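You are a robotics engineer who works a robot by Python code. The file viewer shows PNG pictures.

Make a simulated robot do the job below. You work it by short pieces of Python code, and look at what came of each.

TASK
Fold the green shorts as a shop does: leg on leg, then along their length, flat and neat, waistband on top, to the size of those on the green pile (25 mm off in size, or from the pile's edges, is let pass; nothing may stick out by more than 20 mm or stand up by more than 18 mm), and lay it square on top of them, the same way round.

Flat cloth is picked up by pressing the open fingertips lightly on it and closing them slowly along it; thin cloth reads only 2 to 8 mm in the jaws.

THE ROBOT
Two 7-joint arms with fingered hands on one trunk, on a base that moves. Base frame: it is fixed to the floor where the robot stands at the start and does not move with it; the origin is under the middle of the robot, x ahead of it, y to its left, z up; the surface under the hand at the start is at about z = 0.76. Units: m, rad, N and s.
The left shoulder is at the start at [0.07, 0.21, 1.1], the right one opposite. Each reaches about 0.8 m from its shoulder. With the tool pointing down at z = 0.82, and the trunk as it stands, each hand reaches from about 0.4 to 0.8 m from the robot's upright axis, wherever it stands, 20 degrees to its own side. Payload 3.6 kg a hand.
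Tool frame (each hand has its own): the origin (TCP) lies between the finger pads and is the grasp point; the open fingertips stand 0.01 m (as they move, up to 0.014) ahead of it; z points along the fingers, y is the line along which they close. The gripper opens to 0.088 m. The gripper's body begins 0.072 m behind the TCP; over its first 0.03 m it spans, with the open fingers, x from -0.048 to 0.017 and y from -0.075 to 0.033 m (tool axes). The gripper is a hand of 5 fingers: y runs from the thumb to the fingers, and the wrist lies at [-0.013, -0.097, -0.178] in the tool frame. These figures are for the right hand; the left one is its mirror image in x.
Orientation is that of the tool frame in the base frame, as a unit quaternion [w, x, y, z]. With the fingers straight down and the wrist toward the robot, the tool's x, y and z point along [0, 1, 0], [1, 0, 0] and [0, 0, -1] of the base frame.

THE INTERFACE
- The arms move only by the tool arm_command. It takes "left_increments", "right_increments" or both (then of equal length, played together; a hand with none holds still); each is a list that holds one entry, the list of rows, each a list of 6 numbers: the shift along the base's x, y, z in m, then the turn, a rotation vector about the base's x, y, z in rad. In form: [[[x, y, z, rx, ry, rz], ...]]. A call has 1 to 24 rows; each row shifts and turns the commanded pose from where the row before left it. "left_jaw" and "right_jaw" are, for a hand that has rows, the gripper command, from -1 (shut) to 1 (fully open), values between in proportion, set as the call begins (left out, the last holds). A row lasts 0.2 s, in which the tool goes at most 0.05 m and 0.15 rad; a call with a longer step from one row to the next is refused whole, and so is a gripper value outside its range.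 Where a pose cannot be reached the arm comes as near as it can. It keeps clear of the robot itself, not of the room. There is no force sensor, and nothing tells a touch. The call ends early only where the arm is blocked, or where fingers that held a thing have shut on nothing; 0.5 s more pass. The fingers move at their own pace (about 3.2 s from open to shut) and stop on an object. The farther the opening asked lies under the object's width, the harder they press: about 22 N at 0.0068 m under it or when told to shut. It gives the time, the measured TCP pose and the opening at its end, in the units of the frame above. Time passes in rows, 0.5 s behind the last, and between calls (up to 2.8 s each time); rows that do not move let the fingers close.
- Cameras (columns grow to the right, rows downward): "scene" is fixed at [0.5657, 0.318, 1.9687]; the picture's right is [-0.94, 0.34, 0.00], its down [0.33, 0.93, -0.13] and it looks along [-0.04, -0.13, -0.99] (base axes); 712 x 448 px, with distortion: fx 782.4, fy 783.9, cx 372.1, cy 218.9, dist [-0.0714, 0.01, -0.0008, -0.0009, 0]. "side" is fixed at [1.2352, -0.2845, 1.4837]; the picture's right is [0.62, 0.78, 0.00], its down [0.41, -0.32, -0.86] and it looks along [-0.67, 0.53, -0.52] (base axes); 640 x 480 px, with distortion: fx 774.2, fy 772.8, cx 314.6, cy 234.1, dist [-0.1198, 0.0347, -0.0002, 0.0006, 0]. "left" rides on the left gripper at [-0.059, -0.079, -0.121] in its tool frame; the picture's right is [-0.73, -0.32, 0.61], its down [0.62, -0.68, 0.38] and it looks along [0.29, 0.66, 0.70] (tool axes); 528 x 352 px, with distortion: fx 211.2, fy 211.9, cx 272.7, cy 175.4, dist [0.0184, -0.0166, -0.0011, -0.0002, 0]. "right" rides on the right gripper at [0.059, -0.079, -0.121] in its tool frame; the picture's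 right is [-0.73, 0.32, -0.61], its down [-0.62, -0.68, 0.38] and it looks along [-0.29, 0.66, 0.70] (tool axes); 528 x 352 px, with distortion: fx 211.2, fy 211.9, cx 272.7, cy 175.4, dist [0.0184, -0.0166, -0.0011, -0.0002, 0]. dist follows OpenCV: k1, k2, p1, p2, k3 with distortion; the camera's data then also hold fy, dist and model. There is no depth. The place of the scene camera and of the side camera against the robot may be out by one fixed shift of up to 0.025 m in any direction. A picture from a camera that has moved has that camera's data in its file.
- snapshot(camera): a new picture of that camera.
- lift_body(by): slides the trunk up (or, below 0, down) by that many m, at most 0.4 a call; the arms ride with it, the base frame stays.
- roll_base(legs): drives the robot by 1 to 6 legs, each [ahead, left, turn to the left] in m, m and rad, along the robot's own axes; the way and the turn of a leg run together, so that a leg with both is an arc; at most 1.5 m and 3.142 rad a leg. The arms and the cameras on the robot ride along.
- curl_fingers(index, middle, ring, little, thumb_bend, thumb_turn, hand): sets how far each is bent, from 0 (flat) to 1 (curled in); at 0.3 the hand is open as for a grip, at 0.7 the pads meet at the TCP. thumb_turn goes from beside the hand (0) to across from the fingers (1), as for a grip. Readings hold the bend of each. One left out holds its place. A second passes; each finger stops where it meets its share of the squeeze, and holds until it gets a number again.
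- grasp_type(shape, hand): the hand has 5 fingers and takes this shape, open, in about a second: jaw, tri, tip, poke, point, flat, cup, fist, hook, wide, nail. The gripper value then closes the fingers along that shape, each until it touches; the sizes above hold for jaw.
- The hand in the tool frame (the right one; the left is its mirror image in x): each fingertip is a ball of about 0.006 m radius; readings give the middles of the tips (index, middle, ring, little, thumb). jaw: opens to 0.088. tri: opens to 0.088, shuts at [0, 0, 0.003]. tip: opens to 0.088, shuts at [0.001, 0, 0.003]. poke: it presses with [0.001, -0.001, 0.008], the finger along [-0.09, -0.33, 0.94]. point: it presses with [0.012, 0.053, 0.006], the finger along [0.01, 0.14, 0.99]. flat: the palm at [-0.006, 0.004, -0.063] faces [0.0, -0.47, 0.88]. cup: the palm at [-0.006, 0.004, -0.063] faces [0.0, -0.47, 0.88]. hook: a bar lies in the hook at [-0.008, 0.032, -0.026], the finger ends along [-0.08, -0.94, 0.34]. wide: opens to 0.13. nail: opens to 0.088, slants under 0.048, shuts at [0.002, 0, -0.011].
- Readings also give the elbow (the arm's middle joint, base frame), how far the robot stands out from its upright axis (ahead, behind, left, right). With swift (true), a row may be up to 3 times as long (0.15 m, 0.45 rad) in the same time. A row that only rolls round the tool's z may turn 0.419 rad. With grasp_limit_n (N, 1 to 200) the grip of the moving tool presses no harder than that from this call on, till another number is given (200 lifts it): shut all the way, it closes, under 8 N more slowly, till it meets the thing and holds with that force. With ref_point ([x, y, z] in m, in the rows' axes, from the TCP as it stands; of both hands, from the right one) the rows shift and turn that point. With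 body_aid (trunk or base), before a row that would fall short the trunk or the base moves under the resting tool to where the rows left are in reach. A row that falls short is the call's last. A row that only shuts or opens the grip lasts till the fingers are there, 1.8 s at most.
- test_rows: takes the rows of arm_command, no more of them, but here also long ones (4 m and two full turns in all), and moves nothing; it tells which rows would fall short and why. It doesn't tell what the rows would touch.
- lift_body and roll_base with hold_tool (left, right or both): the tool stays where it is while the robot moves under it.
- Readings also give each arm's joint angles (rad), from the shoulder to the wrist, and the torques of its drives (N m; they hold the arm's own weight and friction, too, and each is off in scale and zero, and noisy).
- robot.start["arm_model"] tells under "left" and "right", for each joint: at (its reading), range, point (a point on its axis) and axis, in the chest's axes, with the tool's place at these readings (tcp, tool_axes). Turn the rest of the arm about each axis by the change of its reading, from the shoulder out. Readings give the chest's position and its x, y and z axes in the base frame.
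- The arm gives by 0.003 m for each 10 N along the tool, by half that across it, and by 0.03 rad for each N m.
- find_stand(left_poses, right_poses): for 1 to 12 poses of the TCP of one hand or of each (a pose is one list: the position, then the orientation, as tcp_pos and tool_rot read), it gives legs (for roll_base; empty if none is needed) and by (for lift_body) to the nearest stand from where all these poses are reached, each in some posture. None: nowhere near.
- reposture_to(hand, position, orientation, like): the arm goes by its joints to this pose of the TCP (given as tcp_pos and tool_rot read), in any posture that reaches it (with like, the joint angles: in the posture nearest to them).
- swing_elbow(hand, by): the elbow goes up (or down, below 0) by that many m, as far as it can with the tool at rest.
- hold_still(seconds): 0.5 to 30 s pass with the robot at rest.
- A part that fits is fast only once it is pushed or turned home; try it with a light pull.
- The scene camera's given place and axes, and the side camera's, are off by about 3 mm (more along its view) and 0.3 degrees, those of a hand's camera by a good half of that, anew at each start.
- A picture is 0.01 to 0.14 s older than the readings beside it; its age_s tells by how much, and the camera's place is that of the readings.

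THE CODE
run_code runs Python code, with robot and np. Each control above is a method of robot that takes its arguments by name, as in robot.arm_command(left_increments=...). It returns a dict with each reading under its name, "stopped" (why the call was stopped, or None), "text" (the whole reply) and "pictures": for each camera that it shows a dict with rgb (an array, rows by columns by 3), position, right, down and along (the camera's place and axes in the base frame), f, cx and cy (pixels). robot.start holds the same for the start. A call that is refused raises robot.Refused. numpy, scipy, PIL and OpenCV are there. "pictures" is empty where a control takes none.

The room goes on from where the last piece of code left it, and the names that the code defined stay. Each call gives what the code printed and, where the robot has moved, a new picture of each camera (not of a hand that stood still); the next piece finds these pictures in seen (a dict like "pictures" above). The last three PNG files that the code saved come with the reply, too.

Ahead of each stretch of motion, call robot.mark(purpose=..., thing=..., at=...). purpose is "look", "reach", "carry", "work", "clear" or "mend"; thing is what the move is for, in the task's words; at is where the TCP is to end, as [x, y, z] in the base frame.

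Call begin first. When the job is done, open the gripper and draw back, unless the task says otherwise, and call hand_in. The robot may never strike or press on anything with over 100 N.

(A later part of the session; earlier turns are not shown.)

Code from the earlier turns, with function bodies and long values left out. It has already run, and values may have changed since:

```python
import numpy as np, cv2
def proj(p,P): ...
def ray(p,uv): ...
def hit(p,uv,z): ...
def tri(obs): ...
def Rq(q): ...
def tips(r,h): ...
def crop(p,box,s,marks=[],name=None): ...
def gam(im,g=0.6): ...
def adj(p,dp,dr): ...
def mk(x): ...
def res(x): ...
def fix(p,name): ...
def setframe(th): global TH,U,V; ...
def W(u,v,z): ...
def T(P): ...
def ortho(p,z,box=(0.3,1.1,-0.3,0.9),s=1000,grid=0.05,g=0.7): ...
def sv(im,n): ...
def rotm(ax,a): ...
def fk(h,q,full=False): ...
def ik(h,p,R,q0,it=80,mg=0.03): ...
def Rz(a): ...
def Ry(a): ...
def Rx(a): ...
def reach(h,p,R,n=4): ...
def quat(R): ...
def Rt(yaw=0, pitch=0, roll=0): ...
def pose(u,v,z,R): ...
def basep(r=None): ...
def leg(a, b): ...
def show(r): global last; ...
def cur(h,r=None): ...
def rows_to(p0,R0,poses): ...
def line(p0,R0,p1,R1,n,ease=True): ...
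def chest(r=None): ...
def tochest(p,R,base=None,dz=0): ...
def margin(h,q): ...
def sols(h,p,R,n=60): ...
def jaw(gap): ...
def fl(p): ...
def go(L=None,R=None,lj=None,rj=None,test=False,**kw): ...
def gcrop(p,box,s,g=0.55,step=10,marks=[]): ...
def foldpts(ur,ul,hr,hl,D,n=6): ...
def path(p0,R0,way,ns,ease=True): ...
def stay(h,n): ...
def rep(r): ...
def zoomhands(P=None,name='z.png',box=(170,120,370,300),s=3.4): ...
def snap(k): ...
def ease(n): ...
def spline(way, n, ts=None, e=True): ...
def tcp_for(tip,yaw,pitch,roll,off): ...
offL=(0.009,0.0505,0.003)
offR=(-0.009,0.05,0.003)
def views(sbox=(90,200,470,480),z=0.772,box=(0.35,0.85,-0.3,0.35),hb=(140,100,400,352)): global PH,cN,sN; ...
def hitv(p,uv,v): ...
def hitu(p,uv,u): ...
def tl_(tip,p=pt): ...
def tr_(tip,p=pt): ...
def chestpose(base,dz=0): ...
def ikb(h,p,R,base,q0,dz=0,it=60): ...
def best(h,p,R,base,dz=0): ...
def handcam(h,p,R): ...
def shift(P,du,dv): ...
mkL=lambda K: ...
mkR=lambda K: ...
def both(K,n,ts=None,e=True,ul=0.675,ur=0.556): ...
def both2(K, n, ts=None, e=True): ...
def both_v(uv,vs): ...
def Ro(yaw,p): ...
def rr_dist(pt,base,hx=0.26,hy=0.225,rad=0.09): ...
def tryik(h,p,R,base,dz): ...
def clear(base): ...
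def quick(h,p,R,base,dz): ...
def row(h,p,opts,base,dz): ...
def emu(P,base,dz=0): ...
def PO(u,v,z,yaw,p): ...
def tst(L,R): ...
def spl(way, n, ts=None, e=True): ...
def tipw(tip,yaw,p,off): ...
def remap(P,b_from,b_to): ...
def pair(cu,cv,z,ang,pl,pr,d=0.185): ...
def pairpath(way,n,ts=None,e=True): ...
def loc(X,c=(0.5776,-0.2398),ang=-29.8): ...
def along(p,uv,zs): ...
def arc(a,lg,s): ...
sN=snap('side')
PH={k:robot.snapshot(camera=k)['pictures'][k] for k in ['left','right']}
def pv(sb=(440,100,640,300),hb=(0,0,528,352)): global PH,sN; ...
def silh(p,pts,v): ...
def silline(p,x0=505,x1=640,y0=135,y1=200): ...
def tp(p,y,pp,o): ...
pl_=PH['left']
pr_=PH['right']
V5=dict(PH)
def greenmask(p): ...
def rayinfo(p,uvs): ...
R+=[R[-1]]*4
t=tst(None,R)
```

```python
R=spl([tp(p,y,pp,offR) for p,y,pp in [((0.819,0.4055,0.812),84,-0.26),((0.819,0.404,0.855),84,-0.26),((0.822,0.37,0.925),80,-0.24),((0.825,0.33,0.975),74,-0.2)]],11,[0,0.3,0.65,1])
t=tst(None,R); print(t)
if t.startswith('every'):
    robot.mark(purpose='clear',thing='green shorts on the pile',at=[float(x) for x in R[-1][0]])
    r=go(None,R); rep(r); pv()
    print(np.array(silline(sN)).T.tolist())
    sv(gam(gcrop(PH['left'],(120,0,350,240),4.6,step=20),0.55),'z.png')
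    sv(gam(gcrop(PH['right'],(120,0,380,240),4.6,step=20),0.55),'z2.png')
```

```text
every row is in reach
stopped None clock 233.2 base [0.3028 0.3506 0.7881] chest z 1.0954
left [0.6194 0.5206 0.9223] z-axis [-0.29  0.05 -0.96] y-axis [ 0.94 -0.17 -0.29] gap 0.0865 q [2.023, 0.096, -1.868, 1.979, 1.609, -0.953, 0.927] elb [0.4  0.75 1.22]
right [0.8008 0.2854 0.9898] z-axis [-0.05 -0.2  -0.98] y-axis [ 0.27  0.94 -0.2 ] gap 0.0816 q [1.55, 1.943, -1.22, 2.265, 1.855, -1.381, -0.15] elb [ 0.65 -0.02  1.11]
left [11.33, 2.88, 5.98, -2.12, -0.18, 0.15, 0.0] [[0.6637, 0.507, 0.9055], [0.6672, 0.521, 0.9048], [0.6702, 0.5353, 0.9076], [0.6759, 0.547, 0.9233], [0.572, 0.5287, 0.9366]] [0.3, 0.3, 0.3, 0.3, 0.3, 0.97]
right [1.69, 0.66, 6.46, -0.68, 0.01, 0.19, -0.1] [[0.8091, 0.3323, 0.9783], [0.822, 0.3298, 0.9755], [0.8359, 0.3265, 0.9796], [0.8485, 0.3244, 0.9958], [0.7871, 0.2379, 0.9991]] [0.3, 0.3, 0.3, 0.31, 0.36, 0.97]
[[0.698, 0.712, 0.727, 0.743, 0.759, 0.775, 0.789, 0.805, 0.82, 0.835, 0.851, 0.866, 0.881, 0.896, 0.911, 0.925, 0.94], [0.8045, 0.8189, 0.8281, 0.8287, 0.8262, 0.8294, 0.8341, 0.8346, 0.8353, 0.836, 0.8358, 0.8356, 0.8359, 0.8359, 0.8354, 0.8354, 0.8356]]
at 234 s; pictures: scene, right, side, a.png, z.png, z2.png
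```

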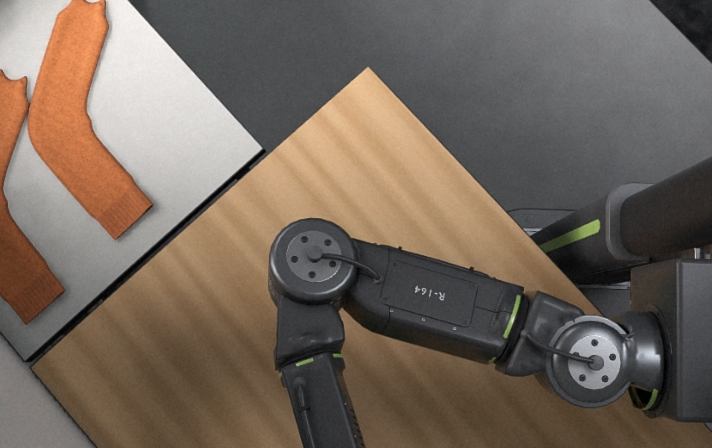

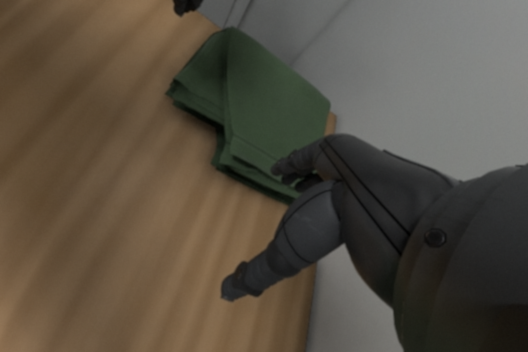

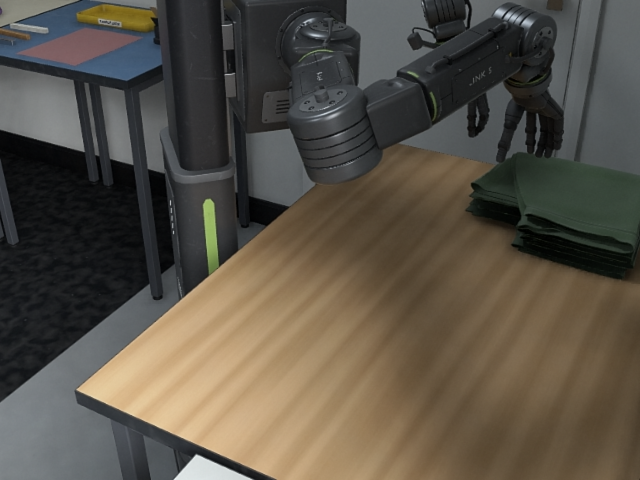

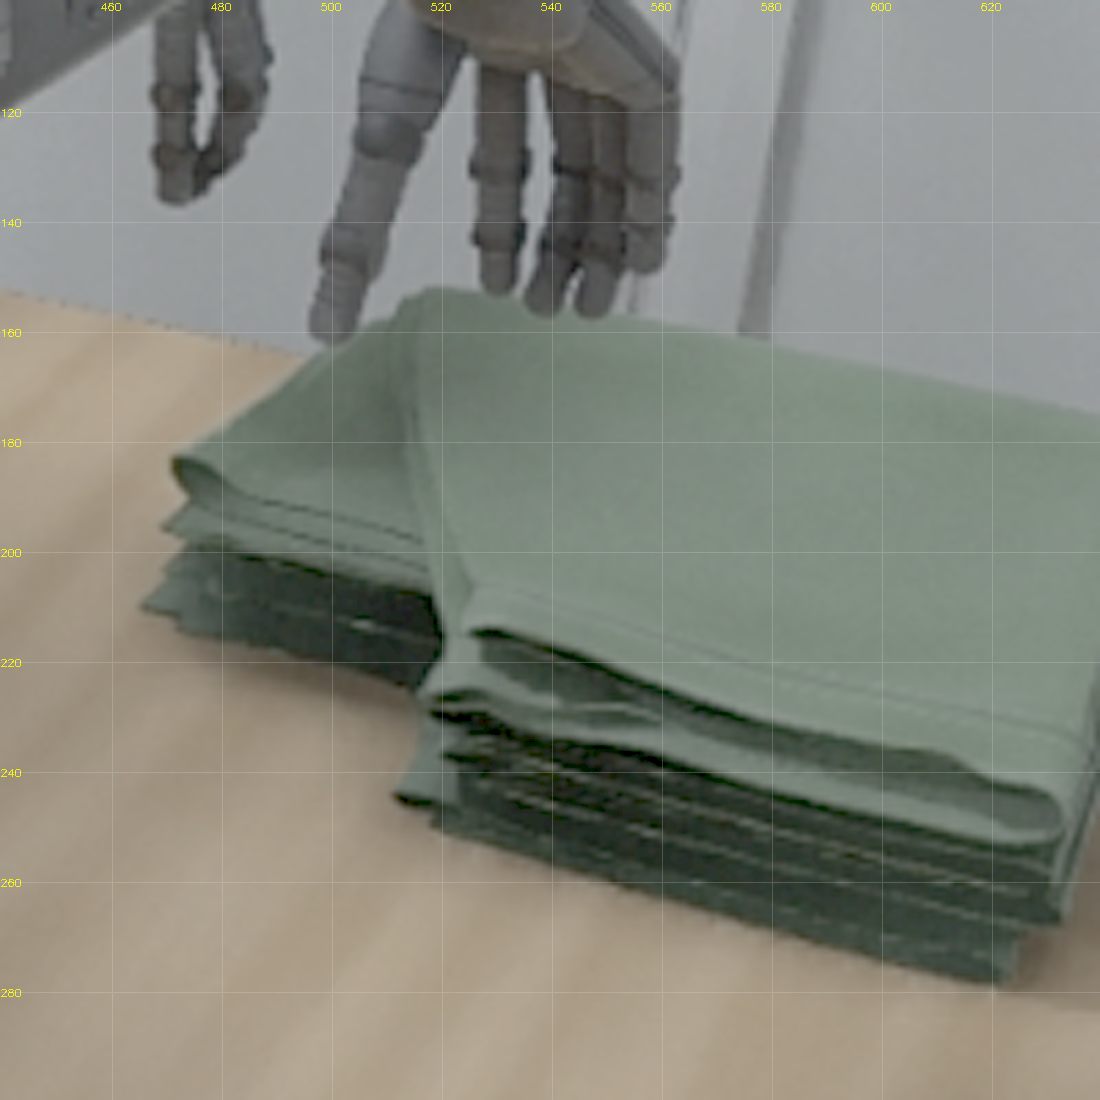

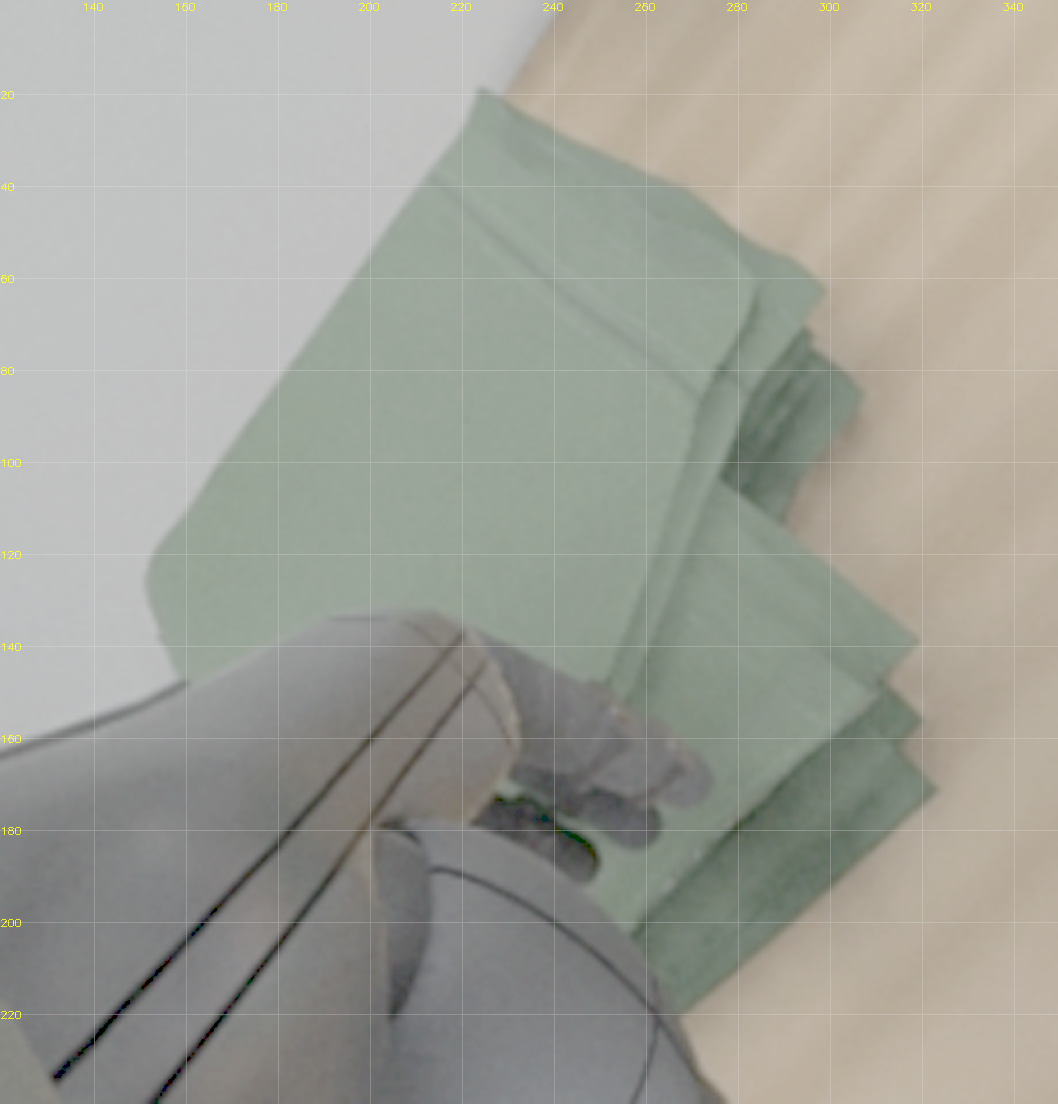

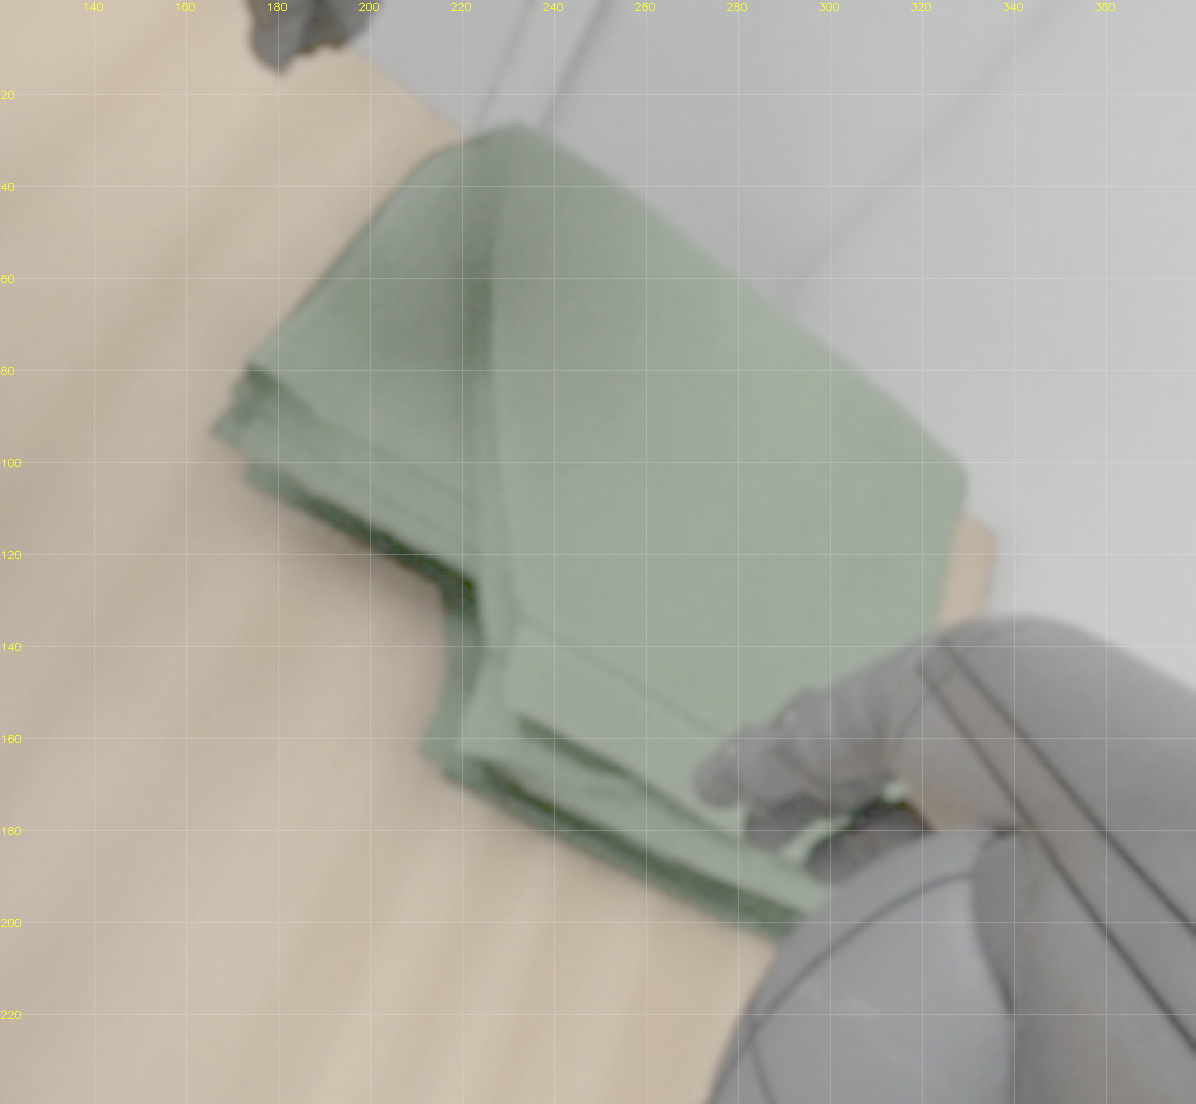

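```python
pl_=PH['left']; pr_=PH['right']
for nm,o in [('upper hem tip',[(pl_,(311,147)),(pr_,(173.5,78.5)),(sN,(471.3,182.7))]),('lower hem',[(pl_,(319.5,139)),(sN,(468.7,195.5))]),
  ('waist top near',[(pl_,(285,62)),(sN,(524.5,214.5))]),('waist low near',[(pl_,(299.5,62.5)),(sN,(516,226))]),('waist far',[(pl_,(224,18.5)),(sN,(632,244))]),
  ('fold near',[(pr_,(232,26)),(sN,(518,152))])]:
    X,e=tri(o); print(nm,np.round(T(X),4),e)
L=spl([tp((0.67,0.52,0.905),-10,-0.3,offL),tp((0.625,0.53,0.985),-12,-0.25,offL)],7)
t=tst(L,None); print(t)
if t.startswith('every'):
    robot.mark(purpose='clear',thing='green shorts on the pile',at=[float(x) for x in L[-1][0]])
    r=go(L,None); pv()
    a=ortho(PH['left'],0.82,box=(0.62,1.05,0.33,0.72),s=1700,g=0.55); b=ortho(PH['right'],0.82,box=(0.62,1.05,0.33,0.72),s=1700,g=0.55)
    sv(np.hstack([a,b]),'o.png')
```

```text
upper hem tip [0.6823 0.4695 0.8278] [array([-0.9, -0.8]), array([-0.7, -1.4]), array([-0.1,  0.9])]
lower hem [0.6854 0.4549 0.8116] [array([1. , 0.2]), array([ 0.7, -0.2])]
waist top near [0.7971 0.405  0.8266] [array([-0.8, -0.2]), array([-0.6,  0.3])]
waist low near [0.7895 0.3906 0.81  ] [array([-0.2, -0. ]), array([-0.2,  0.1])]
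waist far [0.9768 0.3967 0.8253] [array([-0.5, -0.2]), array([-0.4,  0.4])]
fold near [0.7223 0.6321 0.8324] [array([ 0.3, -0.1]), array([-0.2,  0.1])]
every row is in reach
stopped None clock 238.4 base [0.3028 0.3506 0.7881] chest z 1.0951
left [0.574  0.5322 0.9999] z-axis [-0.24  0.05 -0.97] y-axis [ 0.95 -0.2  -0.25] gap 0.0865 q [2.159, 0.293, -1.724, 2.14, 1.765, -1.031, 0.86] elb [0.34 0.77 1.26]
right [0.8008 0.2854 0.9896] z-axis [-0.05 -0.2  -0.98] y-axis [ 0.27  0.94 -0.2 ] gap 0.0816 q [1.55, 1.941, -1.22, 2.264, 1.857, -1.381, -0.152] elb [ 0.65 -0.02  1.11]
at 239 s; pictures: scene, left, side, a.png, z.png, o.png
```

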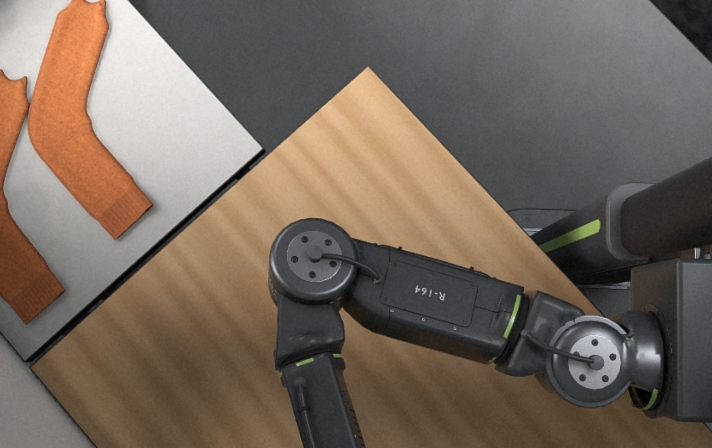

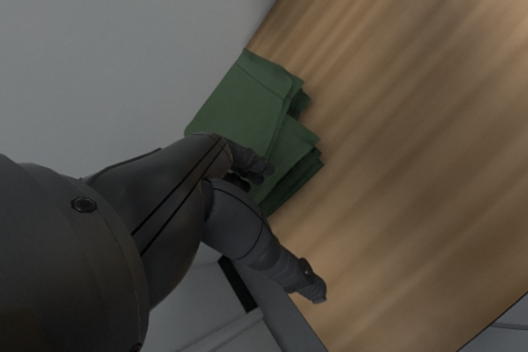

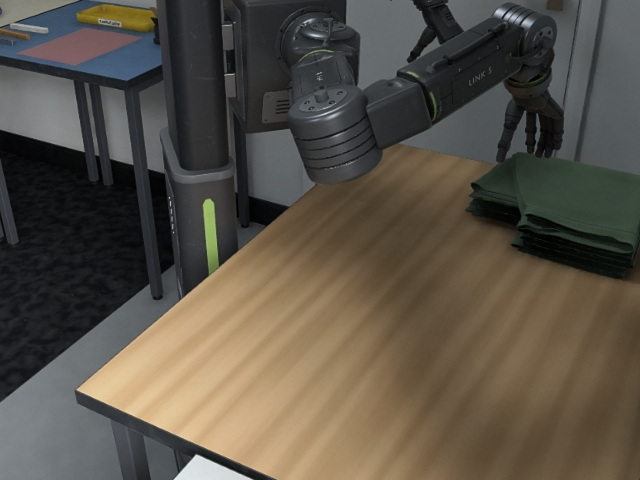

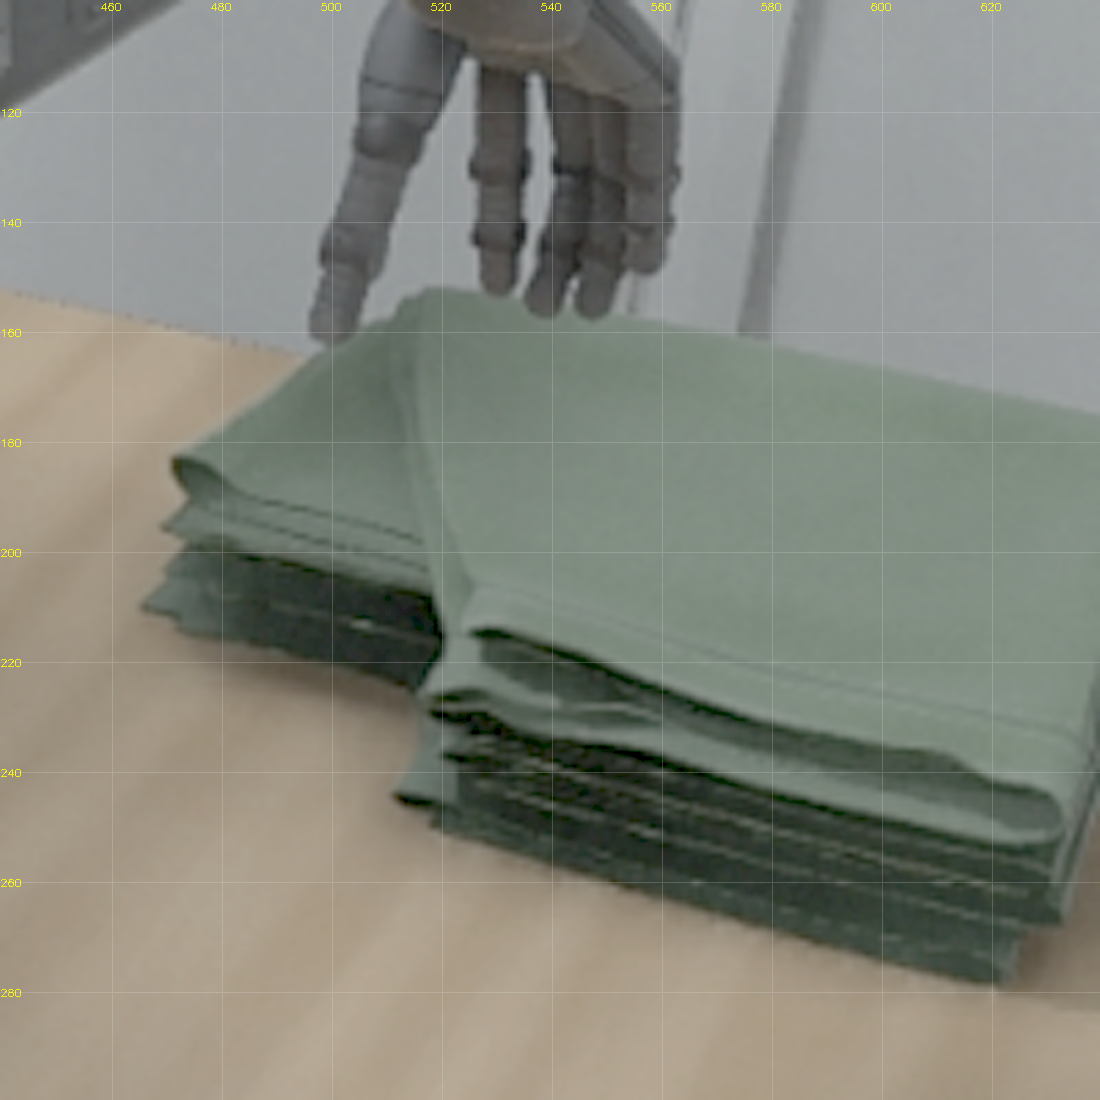

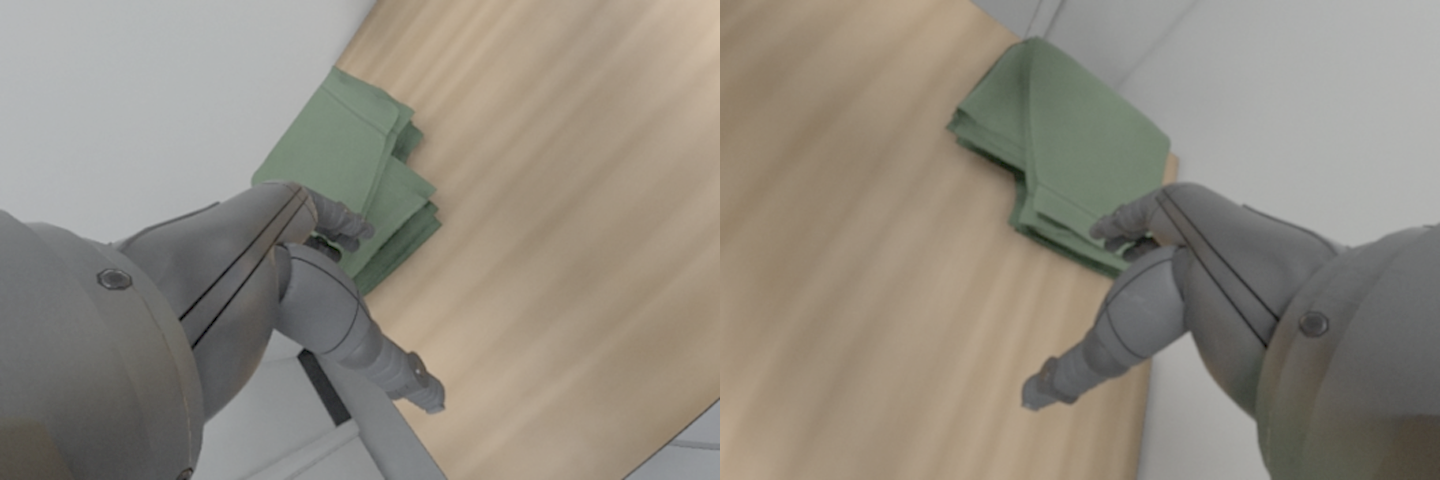

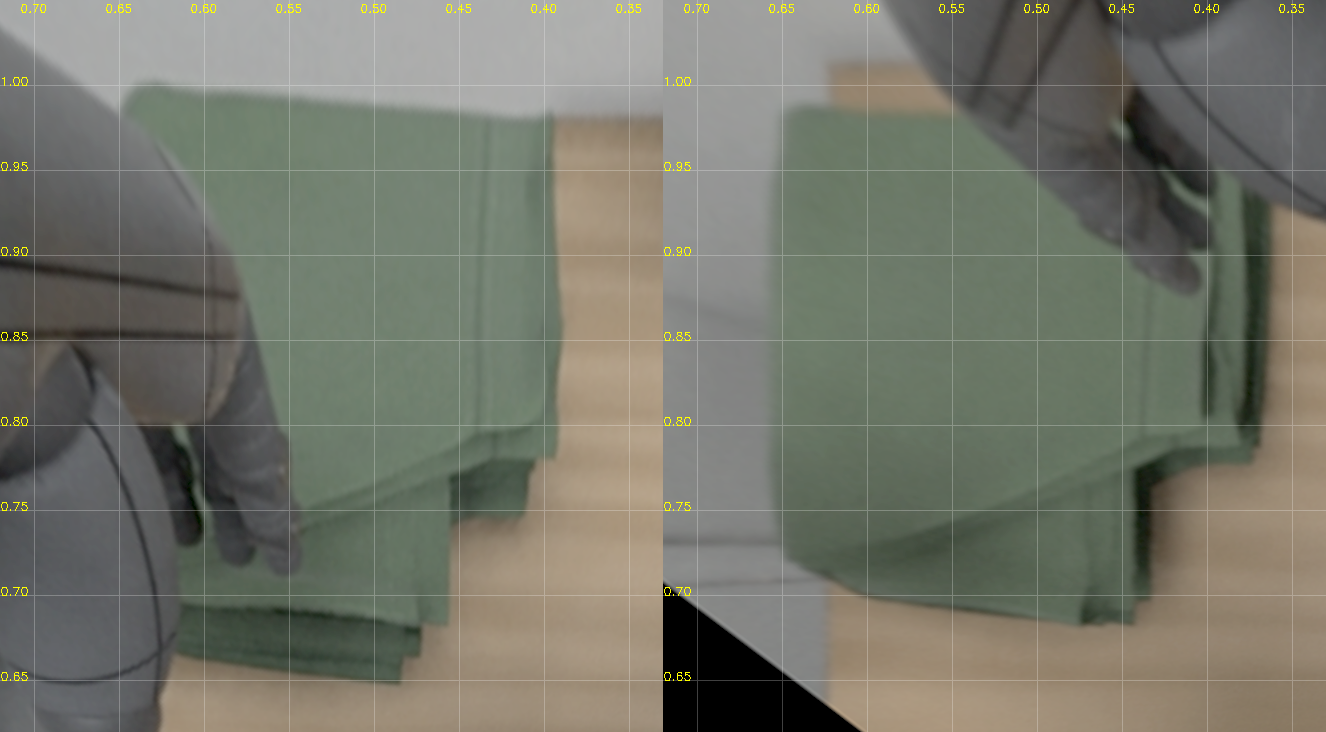

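Request:
hand_in()

```text
Handed in.
```

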